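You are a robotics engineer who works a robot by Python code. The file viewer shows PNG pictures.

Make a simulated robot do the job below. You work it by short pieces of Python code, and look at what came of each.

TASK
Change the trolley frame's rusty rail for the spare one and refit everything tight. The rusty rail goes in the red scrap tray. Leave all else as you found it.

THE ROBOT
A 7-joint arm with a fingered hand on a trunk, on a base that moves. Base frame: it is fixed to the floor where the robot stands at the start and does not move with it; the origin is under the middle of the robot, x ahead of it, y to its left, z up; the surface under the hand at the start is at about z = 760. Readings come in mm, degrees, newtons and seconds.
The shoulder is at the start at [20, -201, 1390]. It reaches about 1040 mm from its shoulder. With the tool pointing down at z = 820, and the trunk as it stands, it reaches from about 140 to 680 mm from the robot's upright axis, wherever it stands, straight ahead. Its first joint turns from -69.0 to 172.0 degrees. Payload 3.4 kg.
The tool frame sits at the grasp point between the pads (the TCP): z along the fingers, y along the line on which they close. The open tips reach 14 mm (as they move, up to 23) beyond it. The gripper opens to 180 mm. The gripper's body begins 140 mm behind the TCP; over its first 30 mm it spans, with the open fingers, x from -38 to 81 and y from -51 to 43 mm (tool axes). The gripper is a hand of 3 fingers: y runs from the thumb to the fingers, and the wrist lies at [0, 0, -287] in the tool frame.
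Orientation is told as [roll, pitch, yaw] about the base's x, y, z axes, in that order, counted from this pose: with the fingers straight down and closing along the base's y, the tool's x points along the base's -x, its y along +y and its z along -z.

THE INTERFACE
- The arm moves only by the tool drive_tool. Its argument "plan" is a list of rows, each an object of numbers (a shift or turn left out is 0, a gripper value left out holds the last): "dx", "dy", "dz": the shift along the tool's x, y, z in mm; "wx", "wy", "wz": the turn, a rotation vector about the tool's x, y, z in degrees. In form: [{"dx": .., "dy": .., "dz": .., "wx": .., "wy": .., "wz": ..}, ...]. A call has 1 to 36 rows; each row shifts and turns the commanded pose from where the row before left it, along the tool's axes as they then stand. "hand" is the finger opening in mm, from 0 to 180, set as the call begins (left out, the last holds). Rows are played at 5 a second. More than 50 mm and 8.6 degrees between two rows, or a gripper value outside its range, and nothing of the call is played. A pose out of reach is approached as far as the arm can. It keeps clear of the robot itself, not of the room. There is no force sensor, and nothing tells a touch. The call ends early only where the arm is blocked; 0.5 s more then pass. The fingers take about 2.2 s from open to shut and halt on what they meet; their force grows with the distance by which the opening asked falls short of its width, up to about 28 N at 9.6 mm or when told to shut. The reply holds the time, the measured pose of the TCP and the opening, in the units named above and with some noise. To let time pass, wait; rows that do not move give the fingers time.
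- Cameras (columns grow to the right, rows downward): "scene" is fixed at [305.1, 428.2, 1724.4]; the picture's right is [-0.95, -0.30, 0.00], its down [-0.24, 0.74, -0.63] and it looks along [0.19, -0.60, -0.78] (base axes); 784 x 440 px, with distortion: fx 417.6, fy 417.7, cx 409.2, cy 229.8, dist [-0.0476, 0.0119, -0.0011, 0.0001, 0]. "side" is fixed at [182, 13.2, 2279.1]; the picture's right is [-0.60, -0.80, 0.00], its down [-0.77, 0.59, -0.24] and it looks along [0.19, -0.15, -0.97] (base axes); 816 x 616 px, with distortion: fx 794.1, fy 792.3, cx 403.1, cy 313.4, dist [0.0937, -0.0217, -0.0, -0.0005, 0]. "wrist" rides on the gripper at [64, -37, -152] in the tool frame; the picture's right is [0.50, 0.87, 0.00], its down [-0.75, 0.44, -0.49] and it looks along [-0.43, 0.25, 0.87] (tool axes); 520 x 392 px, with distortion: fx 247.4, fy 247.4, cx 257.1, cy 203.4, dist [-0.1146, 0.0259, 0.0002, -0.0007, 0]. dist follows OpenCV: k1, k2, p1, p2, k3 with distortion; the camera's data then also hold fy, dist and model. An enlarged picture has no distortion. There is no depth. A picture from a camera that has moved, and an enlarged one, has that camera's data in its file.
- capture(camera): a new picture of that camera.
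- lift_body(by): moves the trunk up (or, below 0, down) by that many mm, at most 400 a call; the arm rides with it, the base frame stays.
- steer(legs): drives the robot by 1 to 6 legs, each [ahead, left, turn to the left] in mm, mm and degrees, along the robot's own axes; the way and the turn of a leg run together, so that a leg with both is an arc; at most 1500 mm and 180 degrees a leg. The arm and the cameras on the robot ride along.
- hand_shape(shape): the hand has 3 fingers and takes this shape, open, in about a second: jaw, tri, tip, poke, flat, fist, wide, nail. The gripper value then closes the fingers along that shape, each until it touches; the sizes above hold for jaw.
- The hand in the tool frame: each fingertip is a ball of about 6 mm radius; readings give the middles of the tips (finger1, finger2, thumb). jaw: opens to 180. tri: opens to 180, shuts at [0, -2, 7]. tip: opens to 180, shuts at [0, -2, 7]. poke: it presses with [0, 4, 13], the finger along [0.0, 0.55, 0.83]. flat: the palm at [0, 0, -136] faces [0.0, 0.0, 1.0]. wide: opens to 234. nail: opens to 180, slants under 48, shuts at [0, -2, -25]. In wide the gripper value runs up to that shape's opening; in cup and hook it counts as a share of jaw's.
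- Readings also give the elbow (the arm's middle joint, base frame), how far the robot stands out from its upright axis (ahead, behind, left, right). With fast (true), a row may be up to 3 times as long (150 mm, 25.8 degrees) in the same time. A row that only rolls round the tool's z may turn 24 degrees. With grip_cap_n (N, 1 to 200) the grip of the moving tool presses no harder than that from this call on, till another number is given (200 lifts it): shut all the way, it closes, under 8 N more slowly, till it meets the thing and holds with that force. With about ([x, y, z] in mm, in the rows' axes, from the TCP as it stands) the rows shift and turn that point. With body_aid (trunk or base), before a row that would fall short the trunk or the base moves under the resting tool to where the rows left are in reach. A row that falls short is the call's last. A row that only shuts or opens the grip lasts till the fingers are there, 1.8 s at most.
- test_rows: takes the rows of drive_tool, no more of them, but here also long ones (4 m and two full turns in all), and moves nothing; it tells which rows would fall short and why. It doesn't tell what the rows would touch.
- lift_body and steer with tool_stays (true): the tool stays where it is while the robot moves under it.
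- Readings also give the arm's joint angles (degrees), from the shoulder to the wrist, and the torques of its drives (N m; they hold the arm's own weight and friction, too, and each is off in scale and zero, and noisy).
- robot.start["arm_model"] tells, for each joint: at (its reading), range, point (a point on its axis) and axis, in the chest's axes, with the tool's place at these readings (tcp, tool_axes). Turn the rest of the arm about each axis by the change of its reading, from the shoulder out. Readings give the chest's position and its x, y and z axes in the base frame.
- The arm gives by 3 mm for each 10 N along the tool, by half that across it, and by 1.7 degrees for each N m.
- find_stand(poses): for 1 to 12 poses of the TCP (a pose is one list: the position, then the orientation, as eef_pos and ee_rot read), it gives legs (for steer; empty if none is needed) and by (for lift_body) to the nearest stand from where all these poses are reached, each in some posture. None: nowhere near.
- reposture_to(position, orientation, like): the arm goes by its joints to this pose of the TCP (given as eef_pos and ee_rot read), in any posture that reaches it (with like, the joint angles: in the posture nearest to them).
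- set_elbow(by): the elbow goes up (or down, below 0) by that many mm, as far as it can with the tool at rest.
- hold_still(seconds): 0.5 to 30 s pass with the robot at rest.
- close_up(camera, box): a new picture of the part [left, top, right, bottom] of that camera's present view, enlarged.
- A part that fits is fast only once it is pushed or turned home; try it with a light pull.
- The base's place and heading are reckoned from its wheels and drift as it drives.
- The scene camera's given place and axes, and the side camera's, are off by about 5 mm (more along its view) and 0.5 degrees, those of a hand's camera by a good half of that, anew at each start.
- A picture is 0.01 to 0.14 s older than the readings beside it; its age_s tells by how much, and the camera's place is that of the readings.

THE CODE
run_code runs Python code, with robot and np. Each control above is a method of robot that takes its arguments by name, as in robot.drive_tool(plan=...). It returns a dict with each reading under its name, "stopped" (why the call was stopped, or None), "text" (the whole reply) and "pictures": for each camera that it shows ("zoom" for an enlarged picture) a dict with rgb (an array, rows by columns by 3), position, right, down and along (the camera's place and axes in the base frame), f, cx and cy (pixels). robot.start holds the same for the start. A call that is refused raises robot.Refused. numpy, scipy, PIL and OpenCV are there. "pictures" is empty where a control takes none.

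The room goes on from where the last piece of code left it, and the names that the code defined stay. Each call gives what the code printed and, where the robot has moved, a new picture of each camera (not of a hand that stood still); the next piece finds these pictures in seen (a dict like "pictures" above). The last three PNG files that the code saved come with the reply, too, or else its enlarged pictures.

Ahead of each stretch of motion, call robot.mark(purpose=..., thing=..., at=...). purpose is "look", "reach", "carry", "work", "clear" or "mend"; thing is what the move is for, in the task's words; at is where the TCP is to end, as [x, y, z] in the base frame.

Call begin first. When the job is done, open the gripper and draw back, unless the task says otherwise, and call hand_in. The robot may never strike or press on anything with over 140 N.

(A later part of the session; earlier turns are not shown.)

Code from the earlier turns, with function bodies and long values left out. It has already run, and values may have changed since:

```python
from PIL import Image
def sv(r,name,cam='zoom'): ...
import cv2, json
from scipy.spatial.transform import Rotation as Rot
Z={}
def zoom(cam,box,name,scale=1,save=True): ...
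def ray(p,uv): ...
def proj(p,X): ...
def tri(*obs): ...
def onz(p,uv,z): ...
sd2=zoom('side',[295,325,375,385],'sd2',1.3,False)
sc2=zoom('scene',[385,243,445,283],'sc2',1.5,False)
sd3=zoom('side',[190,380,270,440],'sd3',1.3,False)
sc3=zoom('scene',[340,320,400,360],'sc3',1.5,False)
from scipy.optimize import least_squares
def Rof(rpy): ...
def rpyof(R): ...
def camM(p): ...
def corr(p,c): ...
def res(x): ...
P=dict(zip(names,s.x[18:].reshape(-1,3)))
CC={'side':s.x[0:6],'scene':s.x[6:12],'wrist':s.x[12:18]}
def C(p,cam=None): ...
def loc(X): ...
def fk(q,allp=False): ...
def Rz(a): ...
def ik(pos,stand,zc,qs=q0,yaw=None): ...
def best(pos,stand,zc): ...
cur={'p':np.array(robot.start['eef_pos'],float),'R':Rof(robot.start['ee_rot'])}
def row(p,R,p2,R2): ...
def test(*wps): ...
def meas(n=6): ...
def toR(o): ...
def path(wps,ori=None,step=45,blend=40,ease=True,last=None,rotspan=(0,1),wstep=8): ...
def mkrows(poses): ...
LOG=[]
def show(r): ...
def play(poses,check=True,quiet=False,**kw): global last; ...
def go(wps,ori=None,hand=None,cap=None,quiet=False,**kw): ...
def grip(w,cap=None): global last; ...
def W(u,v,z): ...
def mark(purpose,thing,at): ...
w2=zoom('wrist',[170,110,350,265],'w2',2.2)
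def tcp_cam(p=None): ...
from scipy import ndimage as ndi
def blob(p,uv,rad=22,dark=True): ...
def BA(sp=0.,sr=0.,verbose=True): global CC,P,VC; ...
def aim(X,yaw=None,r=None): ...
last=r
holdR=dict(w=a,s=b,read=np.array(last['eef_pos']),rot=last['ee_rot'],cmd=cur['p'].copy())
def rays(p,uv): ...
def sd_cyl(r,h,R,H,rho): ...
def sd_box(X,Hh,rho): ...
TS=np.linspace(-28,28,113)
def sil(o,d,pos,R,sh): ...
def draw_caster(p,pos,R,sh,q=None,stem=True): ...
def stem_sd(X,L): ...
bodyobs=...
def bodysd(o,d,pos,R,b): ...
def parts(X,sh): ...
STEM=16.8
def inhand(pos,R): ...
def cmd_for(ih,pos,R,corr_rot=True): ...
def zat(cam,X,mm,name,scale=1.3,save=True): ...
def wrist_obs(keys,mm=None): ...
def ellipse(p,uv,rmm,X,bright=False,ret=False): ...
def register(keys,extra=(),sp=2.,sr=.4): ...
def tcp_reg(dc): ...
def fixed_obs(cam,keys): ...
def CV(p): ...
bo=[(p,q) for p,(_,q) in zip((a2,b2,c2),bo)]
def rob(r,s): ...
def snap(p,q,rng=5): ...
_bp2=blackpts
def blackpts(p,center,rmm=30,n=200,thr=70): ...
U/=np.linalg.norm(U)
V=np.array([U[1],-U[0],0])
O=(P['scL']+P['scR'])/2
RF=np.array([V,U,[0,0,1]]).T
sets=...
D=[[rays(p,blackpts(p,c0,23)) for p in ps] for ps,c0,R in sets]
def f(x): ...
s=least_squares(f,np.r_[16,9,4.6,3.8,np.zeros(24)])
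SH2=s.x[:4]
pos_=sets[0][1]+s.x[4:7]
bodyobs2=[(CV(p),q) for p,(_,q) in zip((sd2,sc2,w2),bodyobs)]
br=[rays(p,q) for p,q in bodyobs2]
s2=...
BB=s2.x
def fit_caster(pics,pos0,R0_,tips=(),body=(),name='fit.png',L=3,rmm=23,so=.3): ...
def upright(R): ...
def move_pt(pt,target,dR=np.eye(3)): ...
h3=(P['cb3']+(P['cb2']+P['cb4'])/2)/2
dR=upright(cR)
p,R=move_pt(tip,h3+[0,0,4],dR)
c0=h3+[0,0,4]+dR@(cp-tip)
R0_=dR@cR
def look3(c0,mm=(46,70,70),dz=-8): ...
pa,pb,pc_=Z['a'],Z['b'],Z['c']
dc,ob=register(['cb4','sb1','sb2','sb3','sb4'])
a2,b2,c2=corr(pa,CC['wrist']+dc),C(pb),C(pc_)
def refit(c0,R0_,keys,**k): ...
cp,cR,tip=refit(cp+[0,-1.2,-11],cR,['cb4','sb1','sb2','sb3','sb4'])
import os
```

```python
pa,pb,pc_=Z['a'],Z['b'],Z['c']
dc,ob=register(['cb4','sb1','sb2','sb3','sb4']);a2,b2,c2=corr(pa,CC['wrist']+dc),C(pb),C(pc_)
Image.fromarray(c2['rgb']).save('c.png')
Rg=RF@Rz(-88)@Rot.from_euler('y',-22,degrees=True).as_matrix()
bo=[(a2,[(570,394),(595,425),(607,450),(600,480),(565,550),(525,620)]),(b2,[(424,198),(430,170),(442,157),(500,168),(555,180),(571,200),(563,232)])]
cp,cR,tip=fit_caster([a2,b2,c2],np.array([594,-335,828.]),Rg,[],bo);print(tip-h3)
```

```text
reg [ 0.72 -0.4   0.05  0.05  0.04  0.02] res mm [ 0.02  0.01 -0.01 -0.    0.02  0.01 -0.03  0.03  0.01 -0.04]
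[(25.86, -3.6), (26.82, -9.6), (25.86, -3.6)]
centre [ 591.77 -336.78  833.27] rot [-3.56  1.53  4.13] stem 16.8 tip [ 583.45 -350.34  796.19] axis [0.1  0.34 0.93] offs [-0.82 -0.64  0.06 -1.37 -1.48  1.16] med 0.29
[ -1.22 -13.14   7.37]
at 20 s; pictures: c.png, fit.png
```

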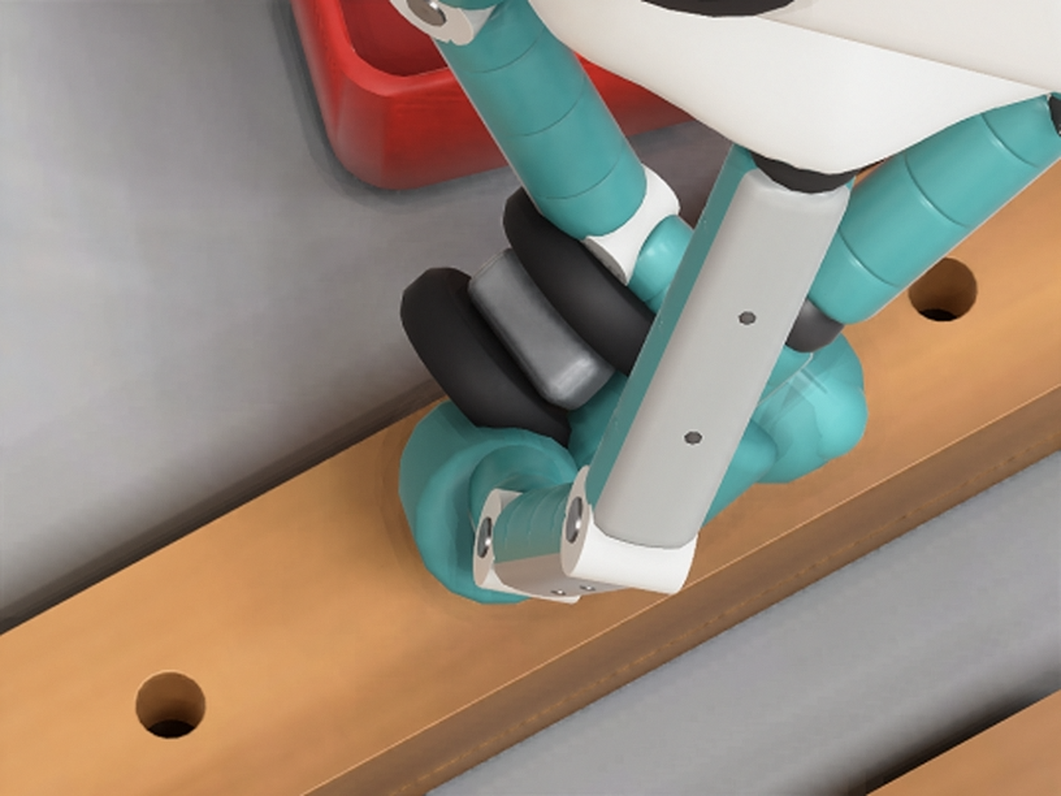

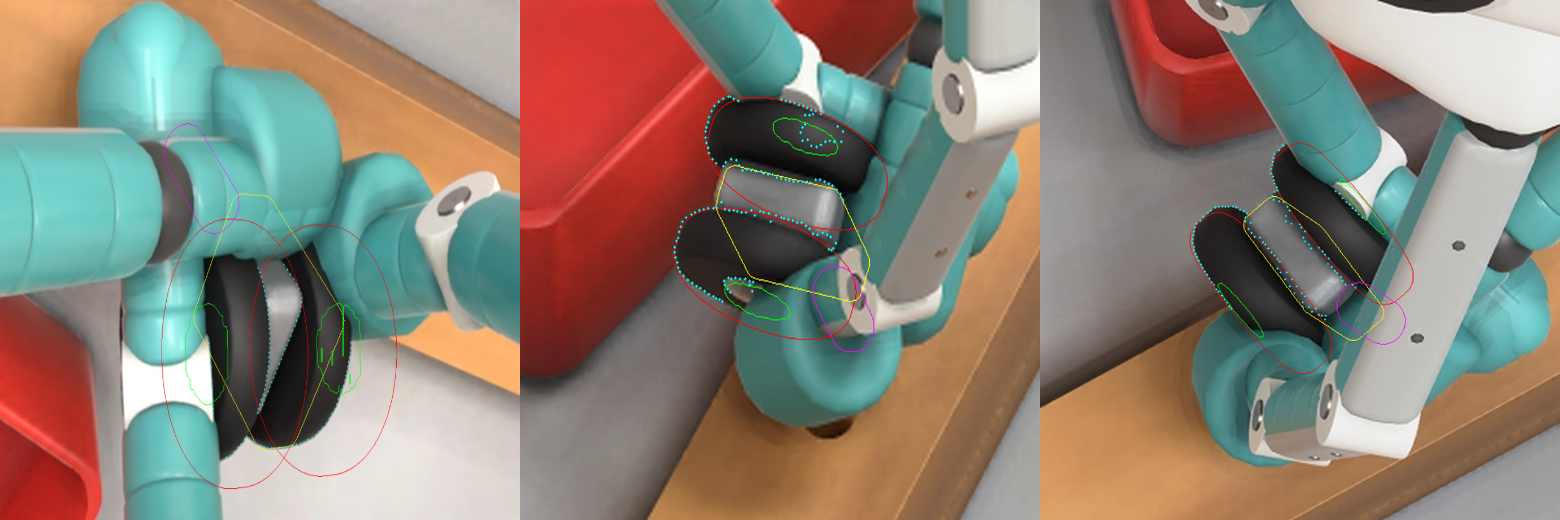

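```python
def fit_manual(obs,pos0,R0_,pics,name='fit.png',so=.2):
    ix={id(p):i for i,p in enumerate(pics)};rr=[(p,k,rays(p,snap(p,np.array(q,float),3))) for p,k,q in obs]
    def off(x,p): i=ix[id(p)];return camM(p)[:,:2]@x[6+2*i:8+2*i]
    def f(x):
        R=R0_@Rot.from_rotvec(np.radians(x[3:6])).as_matrix();r=[]
        for p,k,(o,d) in rr:
            o=o+off(x,p);t=((x[:3]-o)@d.T)[:,None]+TS;r.append(parts((o+t[...,None]*d[:,None,:]-x[:3])@R,SH2)[k].min(1))
        return np.r_[rob(np.concatenate(r),.4),x[6:]*.2/so]
    s=least_squares(f,np.r_[pos0,np.zeros(3+2*len(pics))]);x=s.x;R=R0_@Rot.from_rotvec(np.radians(x[3:6])).as_matrix();tip=x[:3]+R@[0,-4.5,-23.3-STEM]
    print('centre',x[:3],'rot',x[3:6],'tip',tip,'axis',R[:,2],'offs',x[6:],'med',np.median(np.abs(s.fun)),'max',np.abs(s.fun).max())
    Image.fromarray(np.hstack([cv2.resize(draw_caster(p,x[:3]-off(x,p),R,SH2),(520,520)) for p in pics])).save(name);return x[:3],R,tip
obs=[(a2,0,[(520,397),(535,440),(544,510),(540,570),(520,625),(500,660),(470,683),(450,691)]),(a2,1,[(703,530),(685,590),(660,630),(625,660),(580,673),(545,674),(515,665)]),(a2,2,bo[0][1]),
(b2,0,[(413,130),(420,108),(436,96),(600,155),(590,180),(415,145),(428,161)]),(b2,1,[(378,248),(385,222),(405,206),(440,203),(500,214),(545,235),(385,268),(410,285),(440,297)]),(b2,2,bo[1][1]),
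(c2,1,[(401,305),(410,282),(432,268),(465,275),(405,335),(425,375),(445,398)]),(c2,0,[(504,215),(508,198),(520,188),(512,245),(545,300),(590,350),(620,372)]),(c2,2,[(470,285),(485,262),(503,251),(500,335),(540,392),(565,408),(590,400)])]
cp,cR,tip=fit_manual(obs,np.array([594,-335,828.]),Rg,[a2,b2,c2]);print(tip-h3)
```

```text
centre [ 593.87 -341.34  827.57] rot [22.83 -2.97  4.35] tip [ 603.78 -358.5   792.42] axis [-0.35  0.41  0.84] offs [ 0.04 -0.14 -0.21 -0.13  0.05  0.09] med 0.12700303679570177 max 0.8341720452658992
[ 19.11 -21.3    3.6 ]
at 20 s; pictures: fit.png
```

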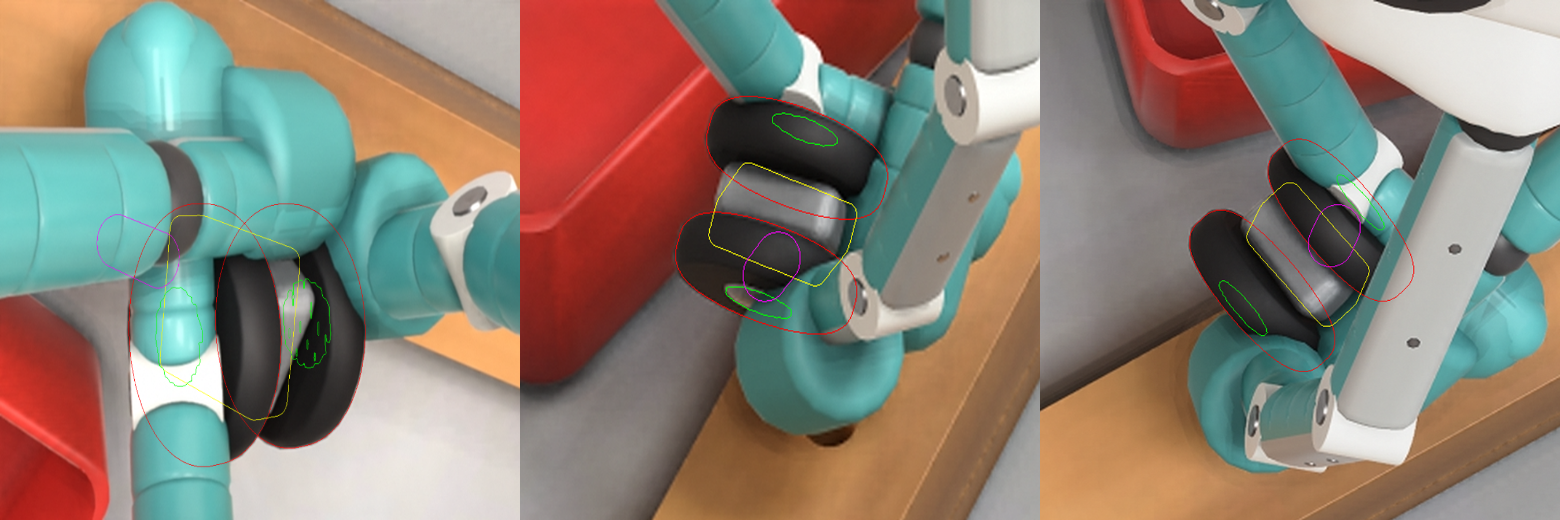

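```python
for tl in (-50,-35,-20,-5):
    print(tl);r_=fit_manual(obs,cp,cR@Rot.from_euler('x',tl,degrees=True).as_matrix(),[a2,b2,c2],name='fit%d.png'%-tl)
os.remove('fit50.png');os.remove('fit5.png')
```

```text
-50
centre [ 593.82 -341.28  827.63] rot [25.09  0.08  0.04] tip [ 586.33 -358.29  791.81] axis [0.07 0.43 0.9 ] offs [ 0.03 -0.15 -0.16 -0.13 -0.    0.06] med 0.11013957374663477 max 0.8343003291908735
-35
centre [ 593.82 -341.28  827.63] rot [10.09  0.08  0.03] tip [ 586.34 -358.29  791.81] axis [0.07 0.43 0.9 ] offs [ 0.03 -0.15 -0.16 -0.13 -0.    0.06] med 0.11013769933914513 max 0.8343009210658766
-20
centre [ 593.83 -341.28  827.62] rot [-4.88  0.08  0.  ] tip [ 586.37 -358.29  791.79] axis [0.07 0.43 0.9 ] offs [ 0.03 -0.15 -0.16 -0.13 -0.01  0.06] med 0.10993557861613507 max 0.8348360899912488
-5
centre [ 593.83 -341.28  827.62] rot [-19.88   0.08  -0.01] tip [ 586.37 -358.29  791.79] axis [0.07 0.43 0.9 ] offs [ 0.03 -0.15 -0.16 -0.13 -0.01  0.06] med 0.10993584867745201 max 0.8348361081286678
at 20 s; pictures: fit35.png, fit20.png
```

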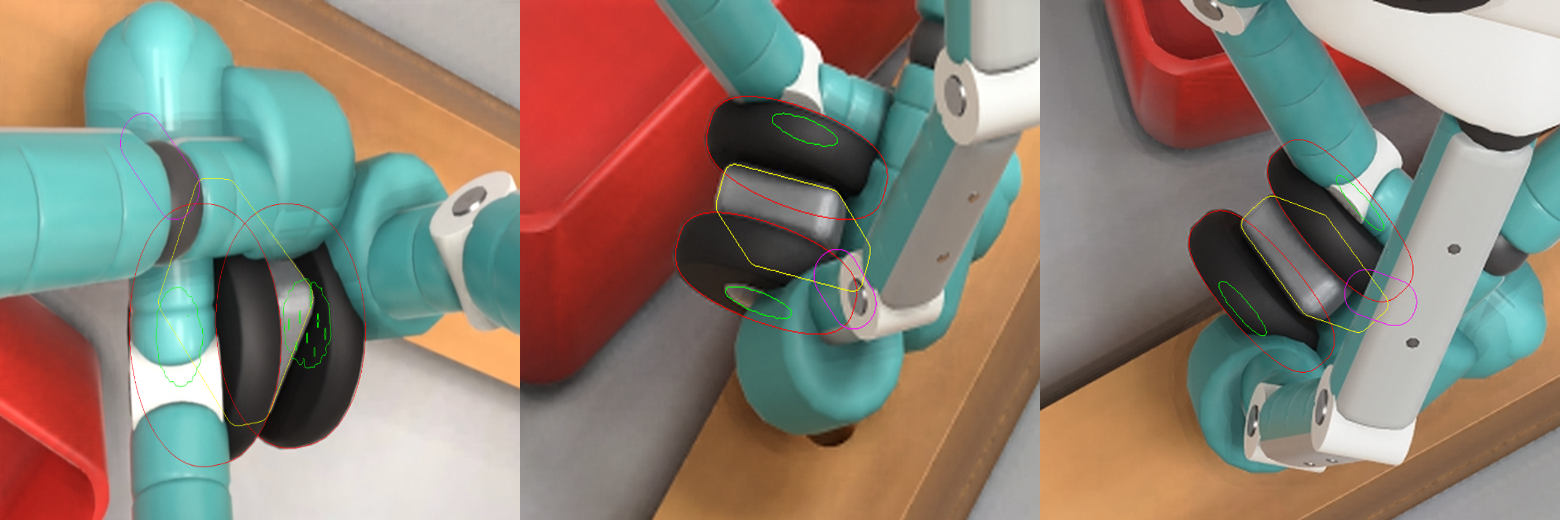

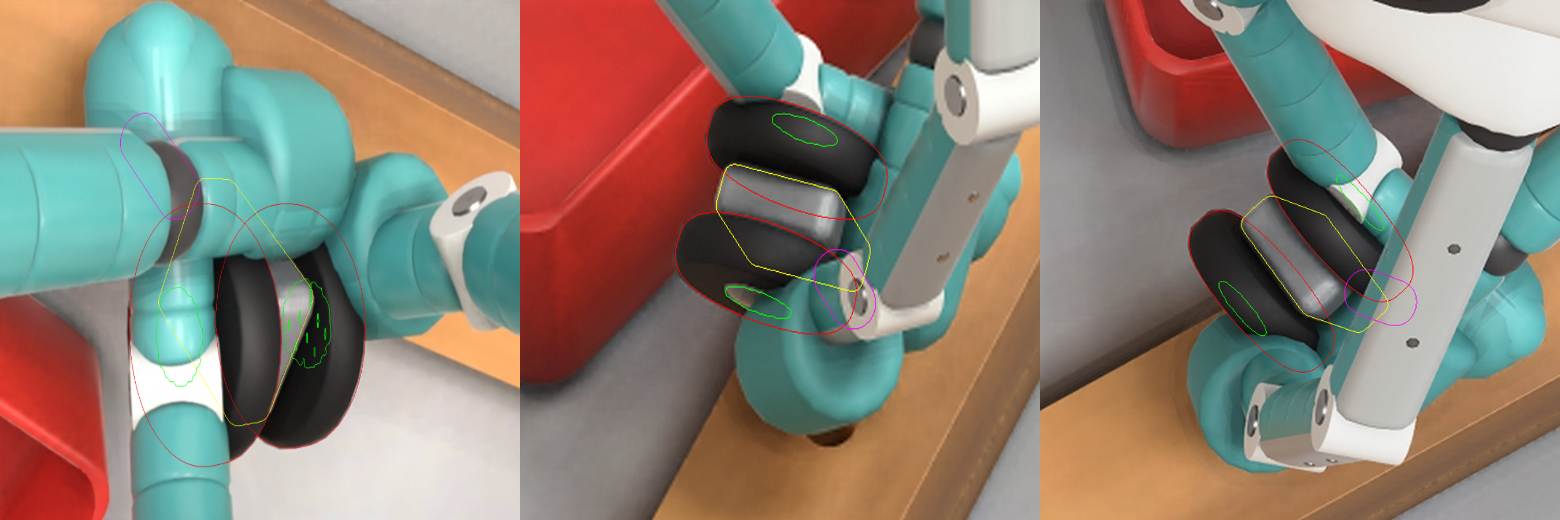

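```python
cp,cR,tip=r_
Rt=Rof(last['ee_rot']);t=np.array(last['eef_pos'])
for f_ in last['fingertips']: X=t+Rt@f_;print('tip ball base',X,'in caster',cR.T@(X-cp))
print('tool z in caster',cR.T@Rt[:,2],'TCP in caster',cR.T@(t-cp))
dR=upright(cR);p,R=move_pt(tip,h3+[0,0,5],dR);print(p,rpyof(R))
print(robot.test_rows(plan=mkrows([(p,R)]))['text'])
for l in LOG: print(l['time'],l['joint angles'],l['eef_pos'])
zat('wrist',cp+[0,0,10],110,'a',2)
```

```text
tip ball base [ 592.77 -327.86  817.76] in caster [-16.34  -1.16  -3.17]
tip ball base [ 567.69 -362.53  822.1 ] in caster [ 17.31 -24.66 -16.03]
tip ball base [ 578.17 -333.23  821.62] in caster [ -9.52 -15.67  -3.09]
tool z in caster [-0.6  -0.01 -0.8 ] TCP in caster [ -4.06 -16.77  -9.37]
[ 571.9  -333.8   823.09] [36.32  4.9  -7.87]
every row is in reach
fingertips at the last pose, as now bent (base frame): [[587.0, -320.0, 831.0], [563.0, -353.0, 817.0], [572.0, -326.0, 831.0]]
4.5 [73.7, 36.8, -80.6, 125.0, 78.6, -97.2, 3.4] [459.8, -63.4, 1049.3]
6.9 [69.2, 36.8, -83.9, 122.9, 72.2, -93.6, 2.1] [460.2, -65.4, 997.5]
11.0 [70.1, 36.9, -82.9, 123.6, 73.8, -94.6, 2.5] [460.3, -65.8, 1009.9]
12.9 [73.5, 36.9, -80.9, 124.7, 78.3, -96.8, 3.5] [459.9, -65.0, 1046.3]
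16.0 [59.0, 49.7, -81.2, 82.9, 77.7, -70.0, -46.8] [585.3, -337.9, 842.1]
17.7 [57.4, 49.4, -79.4, 78.9, 83.4, -69.3, -52.8] [574.6, -336.8, 827.9]
19.8 [56.7, 48.6, -79.4, 77.0, 83.3, -68.6, -53.9] [576.5, -340.8, 818.4]
at 20 s; pictures: scene, wrist, side, a.png
```

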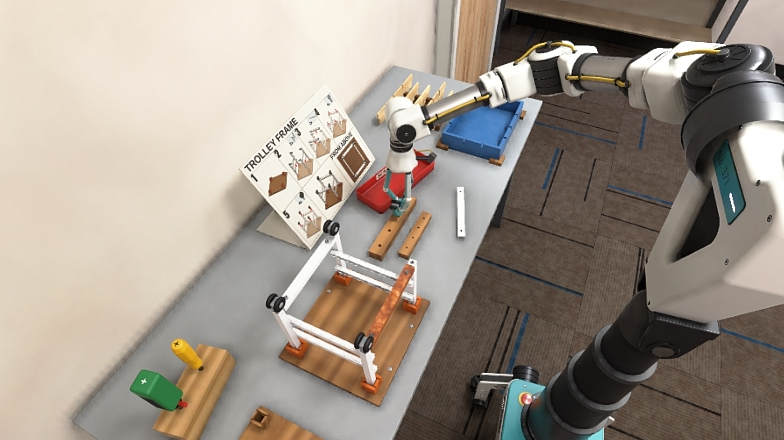

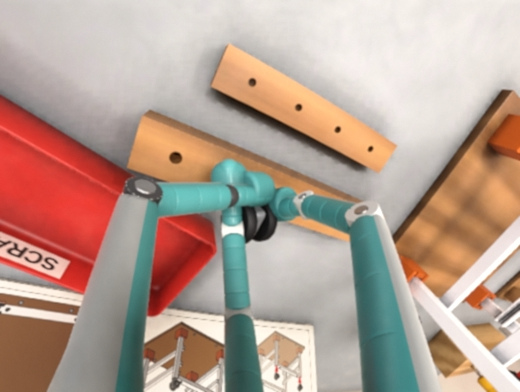

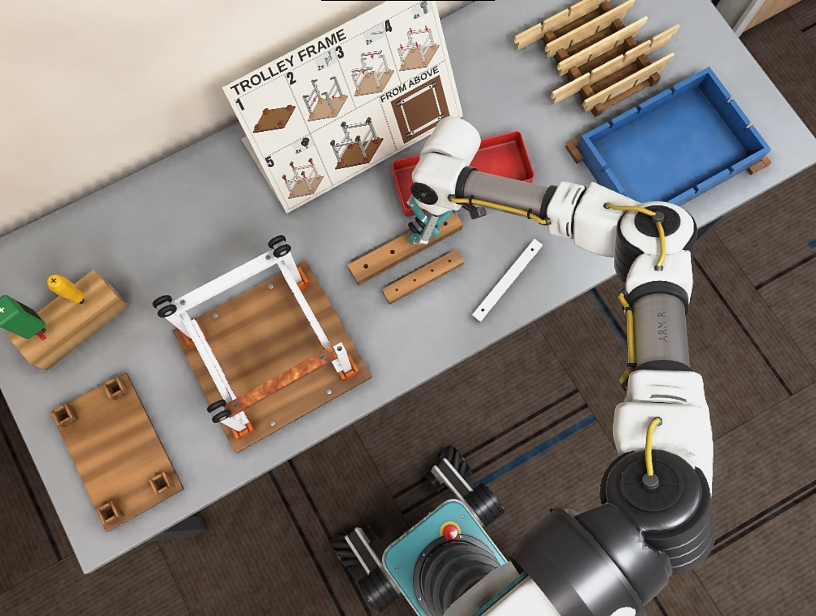

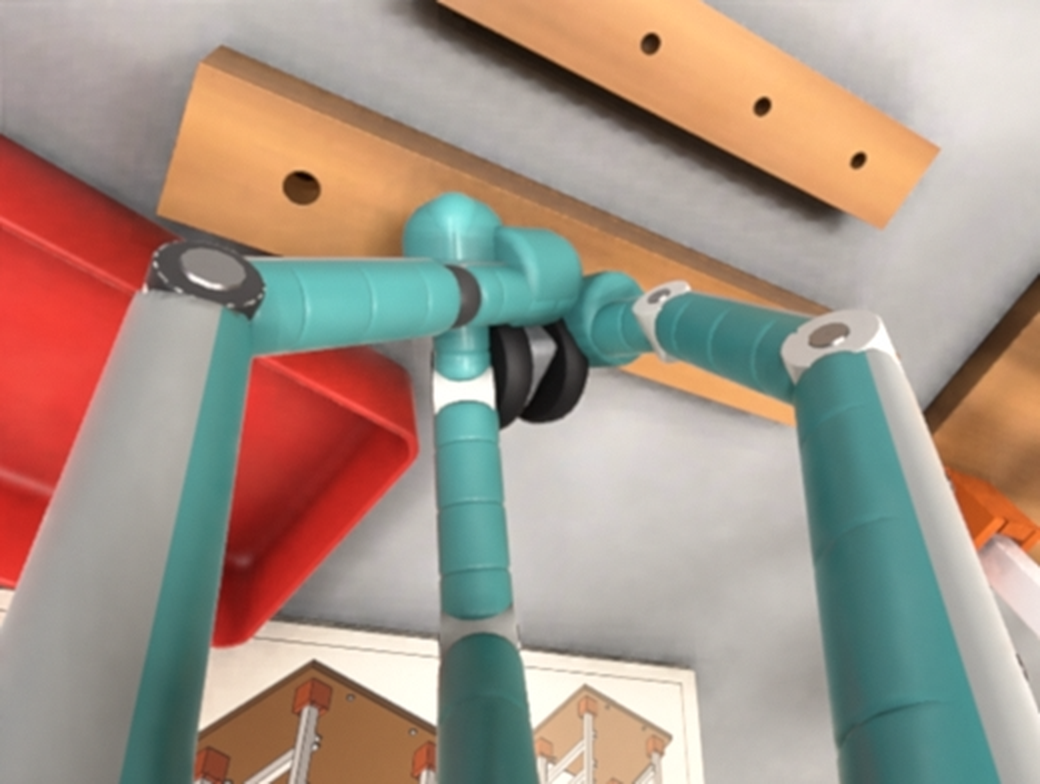

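```python
REG=[]
def logreg(dc):
    t,Rt=tcp_reg(dc);tc,Rc=tcp_cam();rd=np.array(last['eef_pos']);REG.append(dict(cmd=cur['p'].copy(),read=rd,cam=tc,reg=t,q=last['joint angles'],Rreg=Rt,Rread=Rof(last['ee_rot'])))
    print('reg-read',t-rd,'cam-read',tc-rd,'read-cmd',rd-cur['p'],'rot reg-read',rpyof(Rt)-last['ee_rot'])
logreg(dc)
def arc(pt,way,dR,n,span=(0,1)):
    """poses that take the held point pt along way while turning by dR about it"""
    t=np.array(last['eef_pos']);off=cur['p']-t;sv=cur['p'];cur['p']=np.array(pt,float);ps=path(way,None,step=n,blend=6);cur['p']=sv
    s=np.cumsum([np.linalg.norm(b[0]-a) for a,b in zip([pt]+[q[0] for q in ps],ps)]);s=np.clip((s/s[-1]-span[0])/(span[1]-span[0]),0,1);rv=Rot.from_matrix(dR).as_rotvec()
    return [(q[0]+Rot.from_rotvec(rv*f).as_matrix()@(t-pt)+off,Rot.from_rotvec(rv*f).as_matrix()@cur['R']) for q,f in zip(ps,s)]
mark('mend','stand the tipped caster upright over its hole in the block',p)
play(arc(tip,[tip+[0,0,12],h3+[0,0,17],h3+[0,0,6]],dR,3.5,(0.1,.8)));print(last['fingertips'])
c0=h3+[0,0,6]+dR@(cp-tip);R0_=dR@cR
look3(c0);pa,pb,pc_=Z['a'],Z['b'],Z['c']
```

```text
reg-read [-1.89  0.79 -0.45] cam-read [-1.17  0.1  -0.32] read-cmd [0.66 1.12 1.47] rot reg-read [ 0.06 -0.03  0.07]
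t 22.9 pos [ 570.5 -332.7  826. ] d [-1.4   1.1   1.91] rot [36.5, 4.9, -7.8] w 0.0 stop None
   q [49.9, 49.6, -66.6, 62.2, 110.2, -68.0, -84.3] tq [13.49, 12.84, 8.06, 1.51, -0.2, -0.02, -0.05] chest [3.4, -7.9, 1391.5]
[[-14.3, 15.6, 2.2], [7.4, -23.4, -6.3], [0.0, 10.8, -0.6]]
at 23 s; pictures: scene, wrist, side, a.png, b.png, c.png
```

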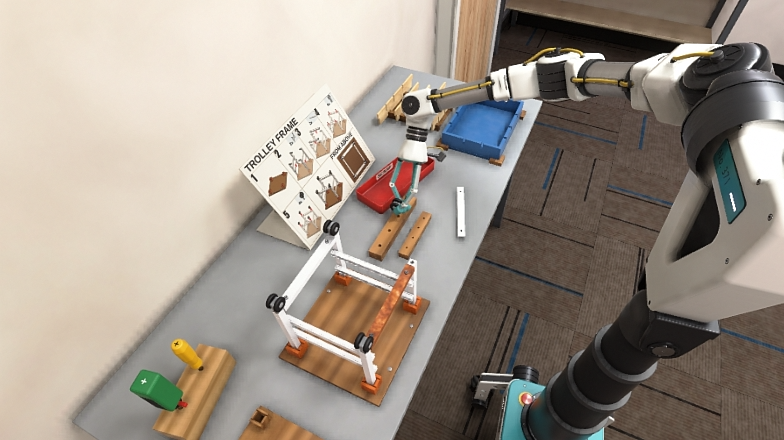

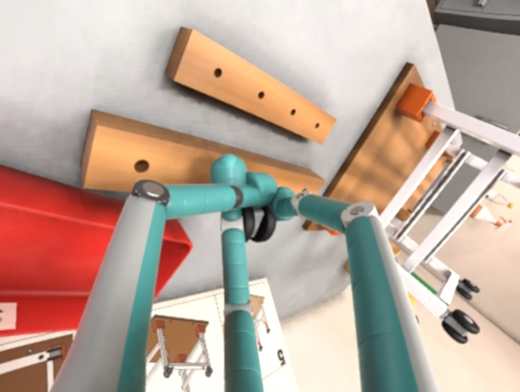

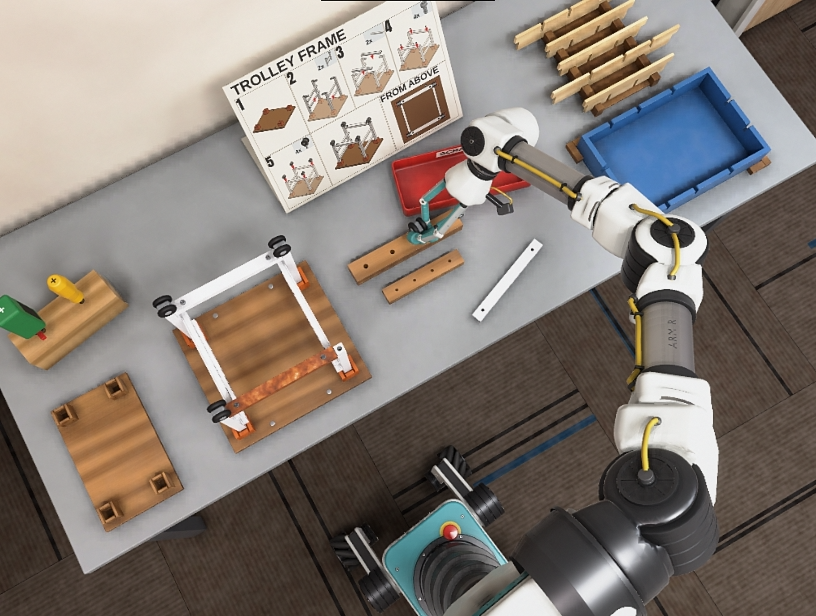

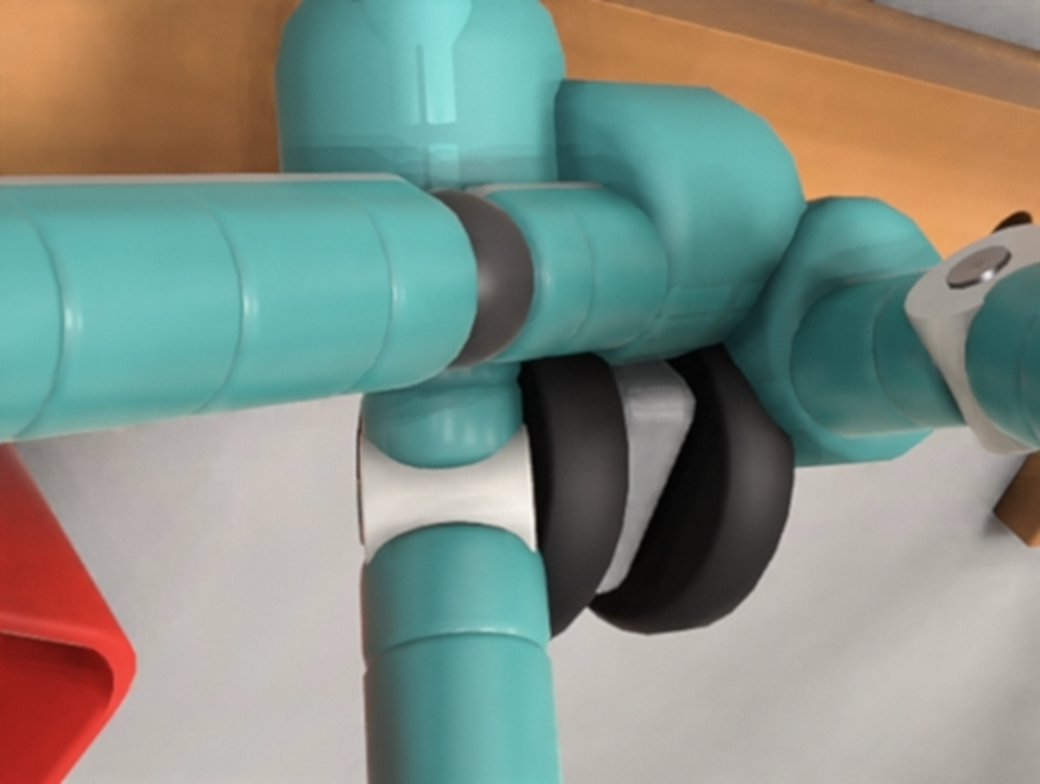

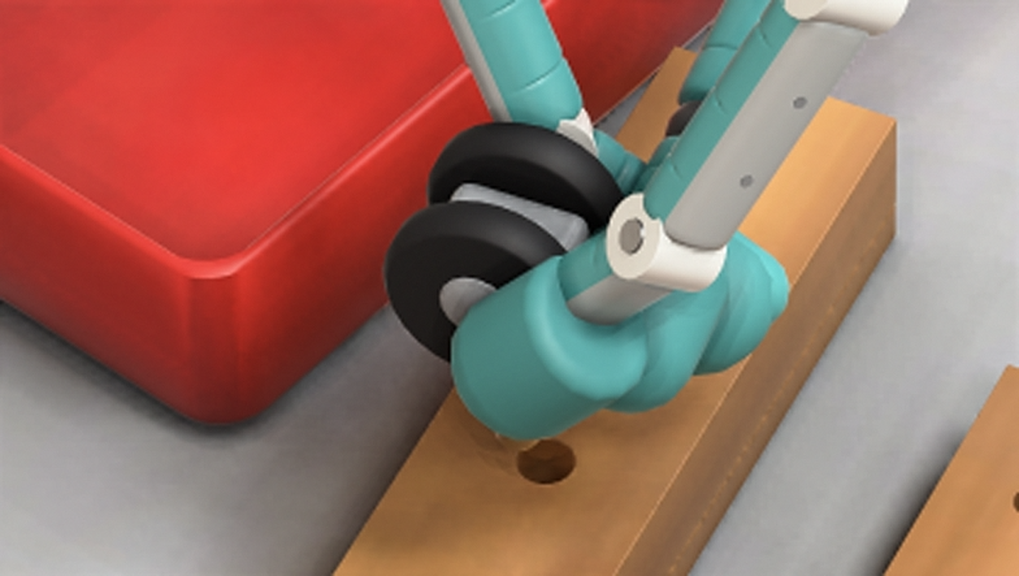

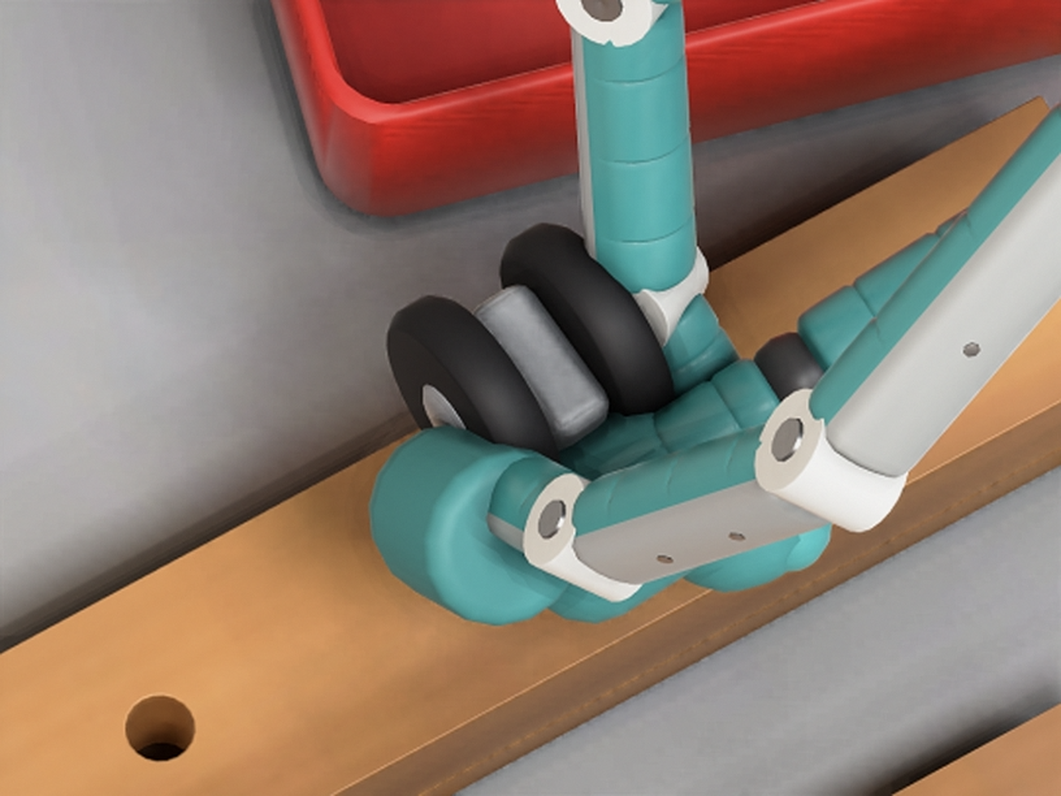

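```python
dc,ob=register(['cb4','sb1','sb2','sb3','sb4']);logreg(dc);a2,b2,c2=corr(pa,CC['wrist']+dc),C(pb),C(pc_)
Image.fromarray(b2['rgb']).crop((460,400,600,500)).resize((840,600),Image.BICUBIC).save('crop.png')
obs=[(a2,0,[(612,367),(625,420),(628,480),(618,545),(597,592),(560,630)]),(a2,1,[(793,480),(787,525),(765,570),(740,603),(705,626),(650,633),(615,626),(595,611)]),(a2,2,[(662,361),(683,382),(694,403),(688,430),(660,500),(625,577),(607,591)]),
(b2,0,[(428,190),(435,160),(455,135),(490,123),(540,127),(580,147),(610,180)]),(b2,1,[(385,270),(393,238),(415,212),(445,201),(490,205),(530,220),(555,242),(390,305),(410,335),(440,357)]),(b2,2,[(450,198),(462,184),(500,192),(560,210),(582,219),(587,232)]),
(c2,1,[(387,340),(395,313),(425,296),(455,303),(490,330),(525,380),(548,420),(395,380),(412,418)]),(c2,0,[(501,265),(510,240),(540,223),(570,230),(620,285),(660,350),(672,395),(640,414)]),(c2,2,[(476,310),(495,293),(518,285),(560,330),(600,385),(607,405),(590,428),(562,447)])]
cp,cR,tip=fit_manual(obs,c0,R0_@Rz(-8),[a2,b2,c2]);print(tip-h3)
```

```text
reg [ 0.76  0.18 -0.44  0.04  0.01 -0.07] res mm [-0.    0.02 -0.01  0.    0.01 -0.02 -0.03  0.02  0.02 -0.02]
reg-read [-0.34  1.49  1.32] cam-read [0.09 1.19 0.58] read-cmd [-1.4   1.1   1.91] rot reg-read [-0.09  0.09  0.01]
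centre [ 589.43 -337.05  836.26] rot [4.1  3.56 8.1 ] tip [ 588.06 -334.71  796.  ] axis [-0.08 -0.05  1.  ] offs [-0.05 -0.15 -0.12 -0.26 -0.09  0.16] med 0.09535281503710982 max 0.8264961377936668
[3.39 2.49 7.18]
at 23 s; pictures: crop.png, fit.png
```

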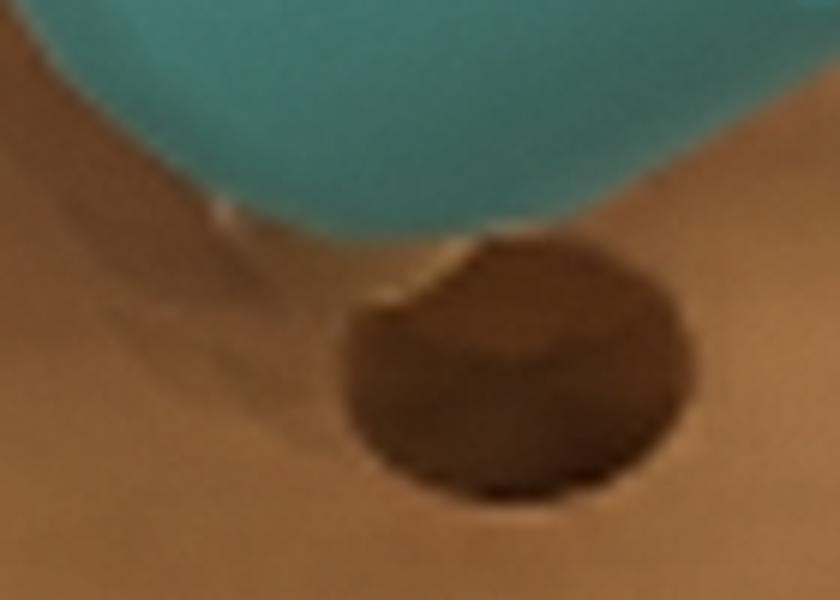

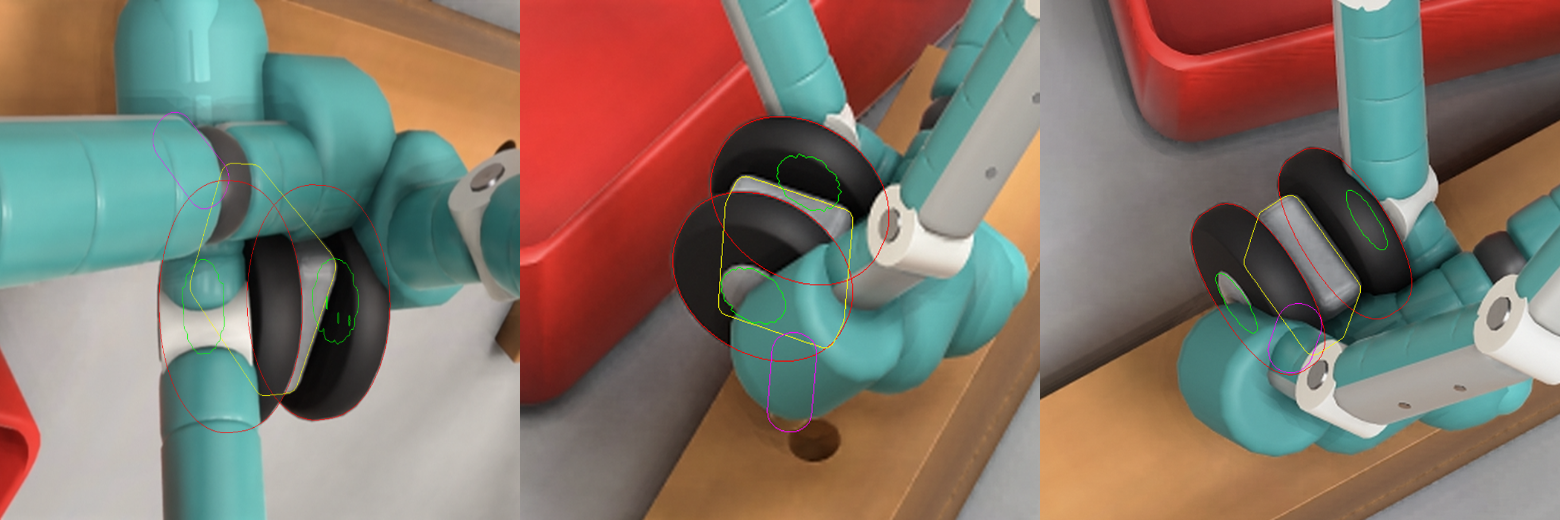

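```python
dR=upright(cR)
play(arc(tip,[h3+[0,0,8],h3+[0,0,2]],dR,1.6,(0,.55)));print(last['fingertips'])
c0=h3+[0,0,2]+dR@(cp-tip);R0_=dR@cR
look3(c0);pa,pb,pc_=Z['a'],Z['b'],Z['c'];os.remove('a.png');os.remove('c.png')
dc,ob=register(['cb4','sb1','sb2','sb3','sb4']);logreg(dc);a2,b2,c2=corr(pa,CC['wrist']+dc),C(pb),C(pc_)
def fit_track(pics,pos0,R0_,name='fit.png',so=.2,rmm=23):
    """automatic fit; each outline point goes to a part only where that part is the one seen in front"""
    data=[(p,rays(p,blackpts(p,pos0,rmm,n=300))) for p in pics]
    def off(x,i): return camM(pics[i])[:,:2]@x[6+2*i:8+2*i]
    def pose(x): return x[:3],R0_@Rot.from_rotvec(np.radians(x[3:6])).as_matrix()
    def sds(x,i,o,d):
        c,R=pose(x);o=o+off(x,i);t=((c-o)@d.T)[:,None]+TS;return np.array(parts((o+t[...,None]*d[:,None,:]-c)@R,SH2)[:3])
    x=np.r_[pos0,np.zeros(3+2*len(pics))]
    for fs in (2,1.2,.7,.4,.25,.25):
        asg=[]
        for i,(p,(o,d)) in enumerate(data):
            A=sds(x,i,o,d);m=A.min(2);tm=A.argmin(2);first=np.where((A<-.8).any(2),(A<-.8).argmax(2),999);cost=np.abs(m)
            for k in range(3):
                for j in range(3):
                    if j!=k: cost[k][first[j]<tm[k]-2]=99
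            asg.append((cost.argmin(0),cost.min(0)<3*fs+.3))
        def f(x): return np.r_[rob(np.concatenate([sds(x,i,o,d[ok]).min(2)[k[ok],np.arange(ok.sum())] for i,((p,(o,d)),(k,ok)) in enumerate(zip(data,asg))]),fs),x[6:]*.3/so*max(1,2*fs),x[3:6]*.03]
        s=least_squares(f,x);x=s.x
    c,R=pose(x);tip=c+R@[0,-4.5,-23.3-STEM]
    print('centre',c,'rot',x[3:6],'tip',tip,'axis',R[:,2],'offs',x[6:],'med',round(np.median(np.abs(s.fun)),2),'n',[(int(ok.sum()),len(ok)) for k,ok in asg])
    Image.fromarray(np.hstack([cv2.resize(draw_caster(p,c-off(x,i),R,SH2),(520,520)) for i,p in enumerate(pics)])).save(name);return c,R,tip
cp,cR,tip=fit_track([a2,b2,c2],c0,R0_);print(tip-h3)
```

```text
t 24.8 pos [ 570.3 -333.3  821.8] d [-0.59  1.34  1.77] rot [32.5, 8.6, -8.2] w 0.0 stop None
   q [52.1, 47.4, -68.7, 60.3, 107.0, -70.8, -79.9] tq [14.22, 11.44, 7.66, 1.72, -0.27, -0.02, 0.0] chest [3.5, -7.8, 1391.5]
[[-14.3, 15.6, 2.2], [7.4, -23.4, -6.3], [0.0, 10.8, -0.6]]
reg [ 2.37 -0.09 -0.35  0.08  0.1  -0.02] res mm [-0.    0.01 -0.02 -0.01  0.03  0.01 -0.02 -0.01  0.02 -0.01]
reg-read [-1.08  1.85  0.72] cam-read [ 0.19 -0.02 -0.78] read-cmd [-0.59  1.34  1.77] rot reg-read [ 0.11 -0.02  0.01]
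centre [ 589.09 -336.89  830.39] rot [ 0.23 -0.28 -0.11] tip [ 584.75 -336.92  790.27] axis [-0.    0.01  1.  ] offs [ 0.01 -0.16 -0.19 -0.22  0.01  0.13] med 0.06 n [(83, 170), (190, 229), (162, 205)]
[0.07 0.28 1.45]
at 25 s; pictures: scene, wrist, side, b.png, fit.png
```

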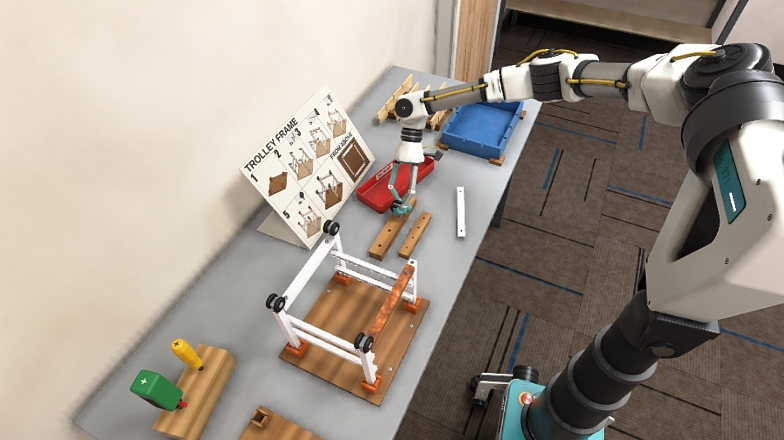

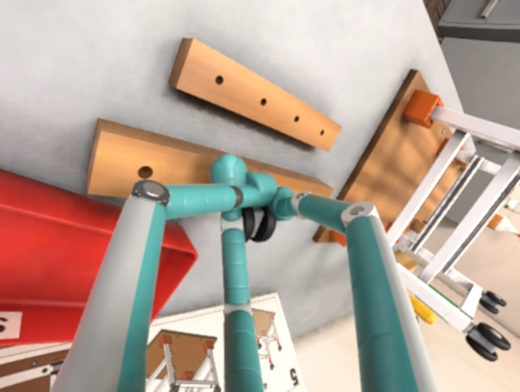

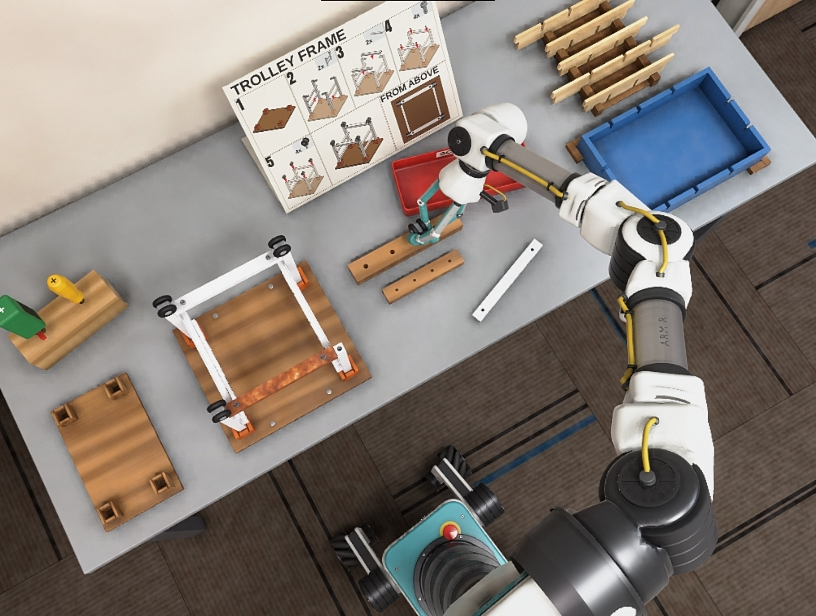

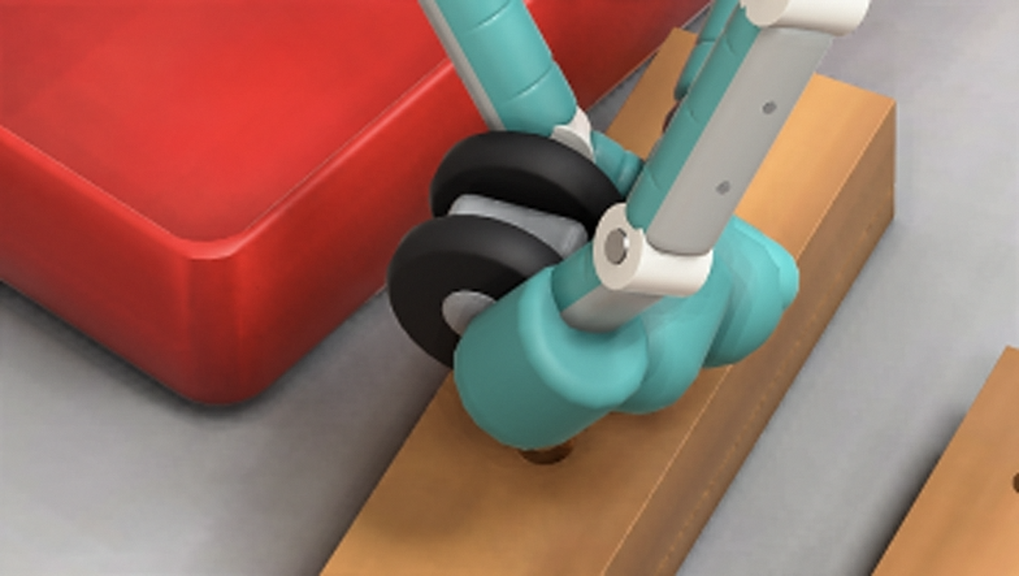

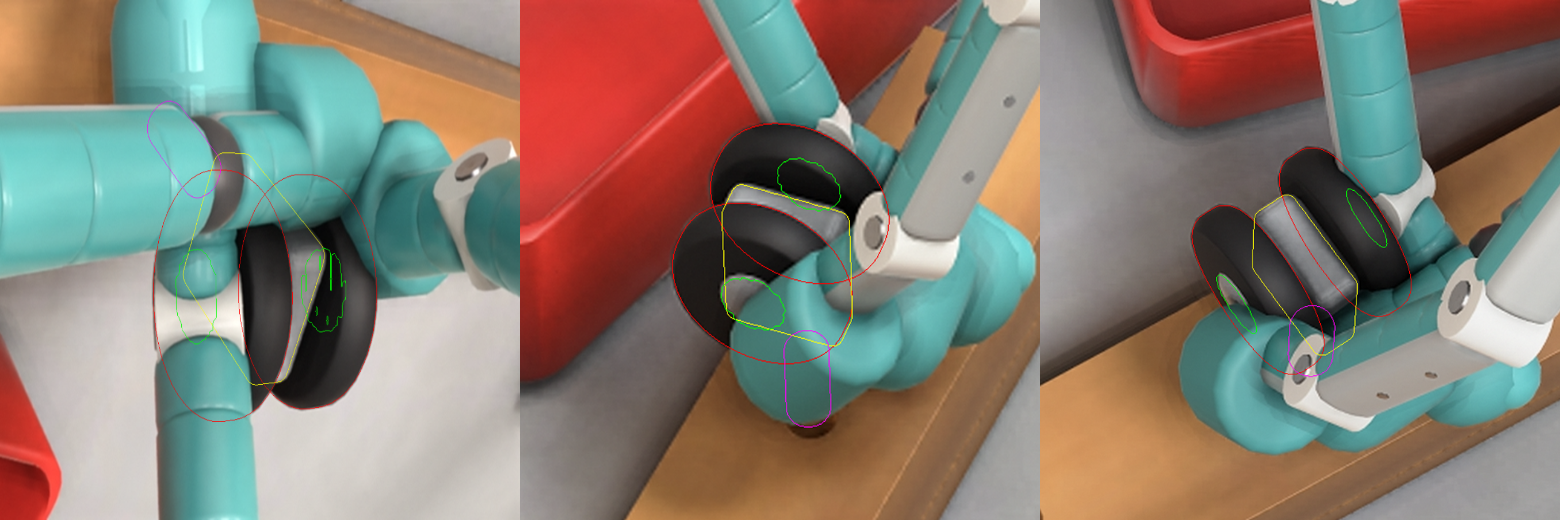

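```python
mark('carry','right caster into the caster block',cur['p']-[0,0,16])
go([cur['p']+[0,-.2,-7]],step=2);print(last['fingertips'])
def track(c0,R0_,keys):
    look3(c0);pa,pb,pc_=Z['a'],Z['b'],Z['c'];[os.remove(n+'.png') for n in 'abc']
    dc,ob=register(keys);logreg(dc);return fit_track([corr(pa,CC['wrist']+dc),C(pb),C(pc_)],c0,R0_)
KB=['cb4','sb1','sb2','sb3','sb4']
cp,cR,tip=track(cp-[0,0,7],cR,KB);print(tip-h3)
```

```text
t 26.5 pos [ 570.8 -333.   812.2] d [-0.09  1.84 -0.83] rot [32.6, 8.5, -8.3] w 0.0 stop None
   q [51.6, 46.4, -68.5, 58.6, 106.9, -70.7, -81.1] tq [14.24, 11.57, 7.89, 1.42, -0.08, -0.25, -0.05] chest [3.5, -7.7, 1391.5]
[[-14.3, 15.6, 2.2], [7.4, -23.4, -6.3], [0.0, 10.8, -0.6]]
reg [ 1.39  0.99 -1.44 -0.05 -0.2  -0.38] res mm [ 0.01  0.08  0.01  0.06 -0.03 -0.05 -0.05 -0.04  0.07 -0.03]
reg-read [-2.04  0.7   3.12] cam-read [-2.15  1.03  1.19] read-cmd [-0.09  1.84 -0.83] rot reg-read [-0.38 -0.16  0.1 ]
centre [ 588.74 -336.98  822.56] rot [-0.57  0.05 -0.19] tip [ 584.   -336.95  782.49] axis [0.01 0.   1.  ] offs [ 0.04 -0.51 -0.21 -0.46 -0.22  0.02] med 0.07 n [(90, 170), (193, 232), (163, 205)]
[-0.67  0.26 -6.34]
at 26 s; pictures: scene, wrist, side, fit.png
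```

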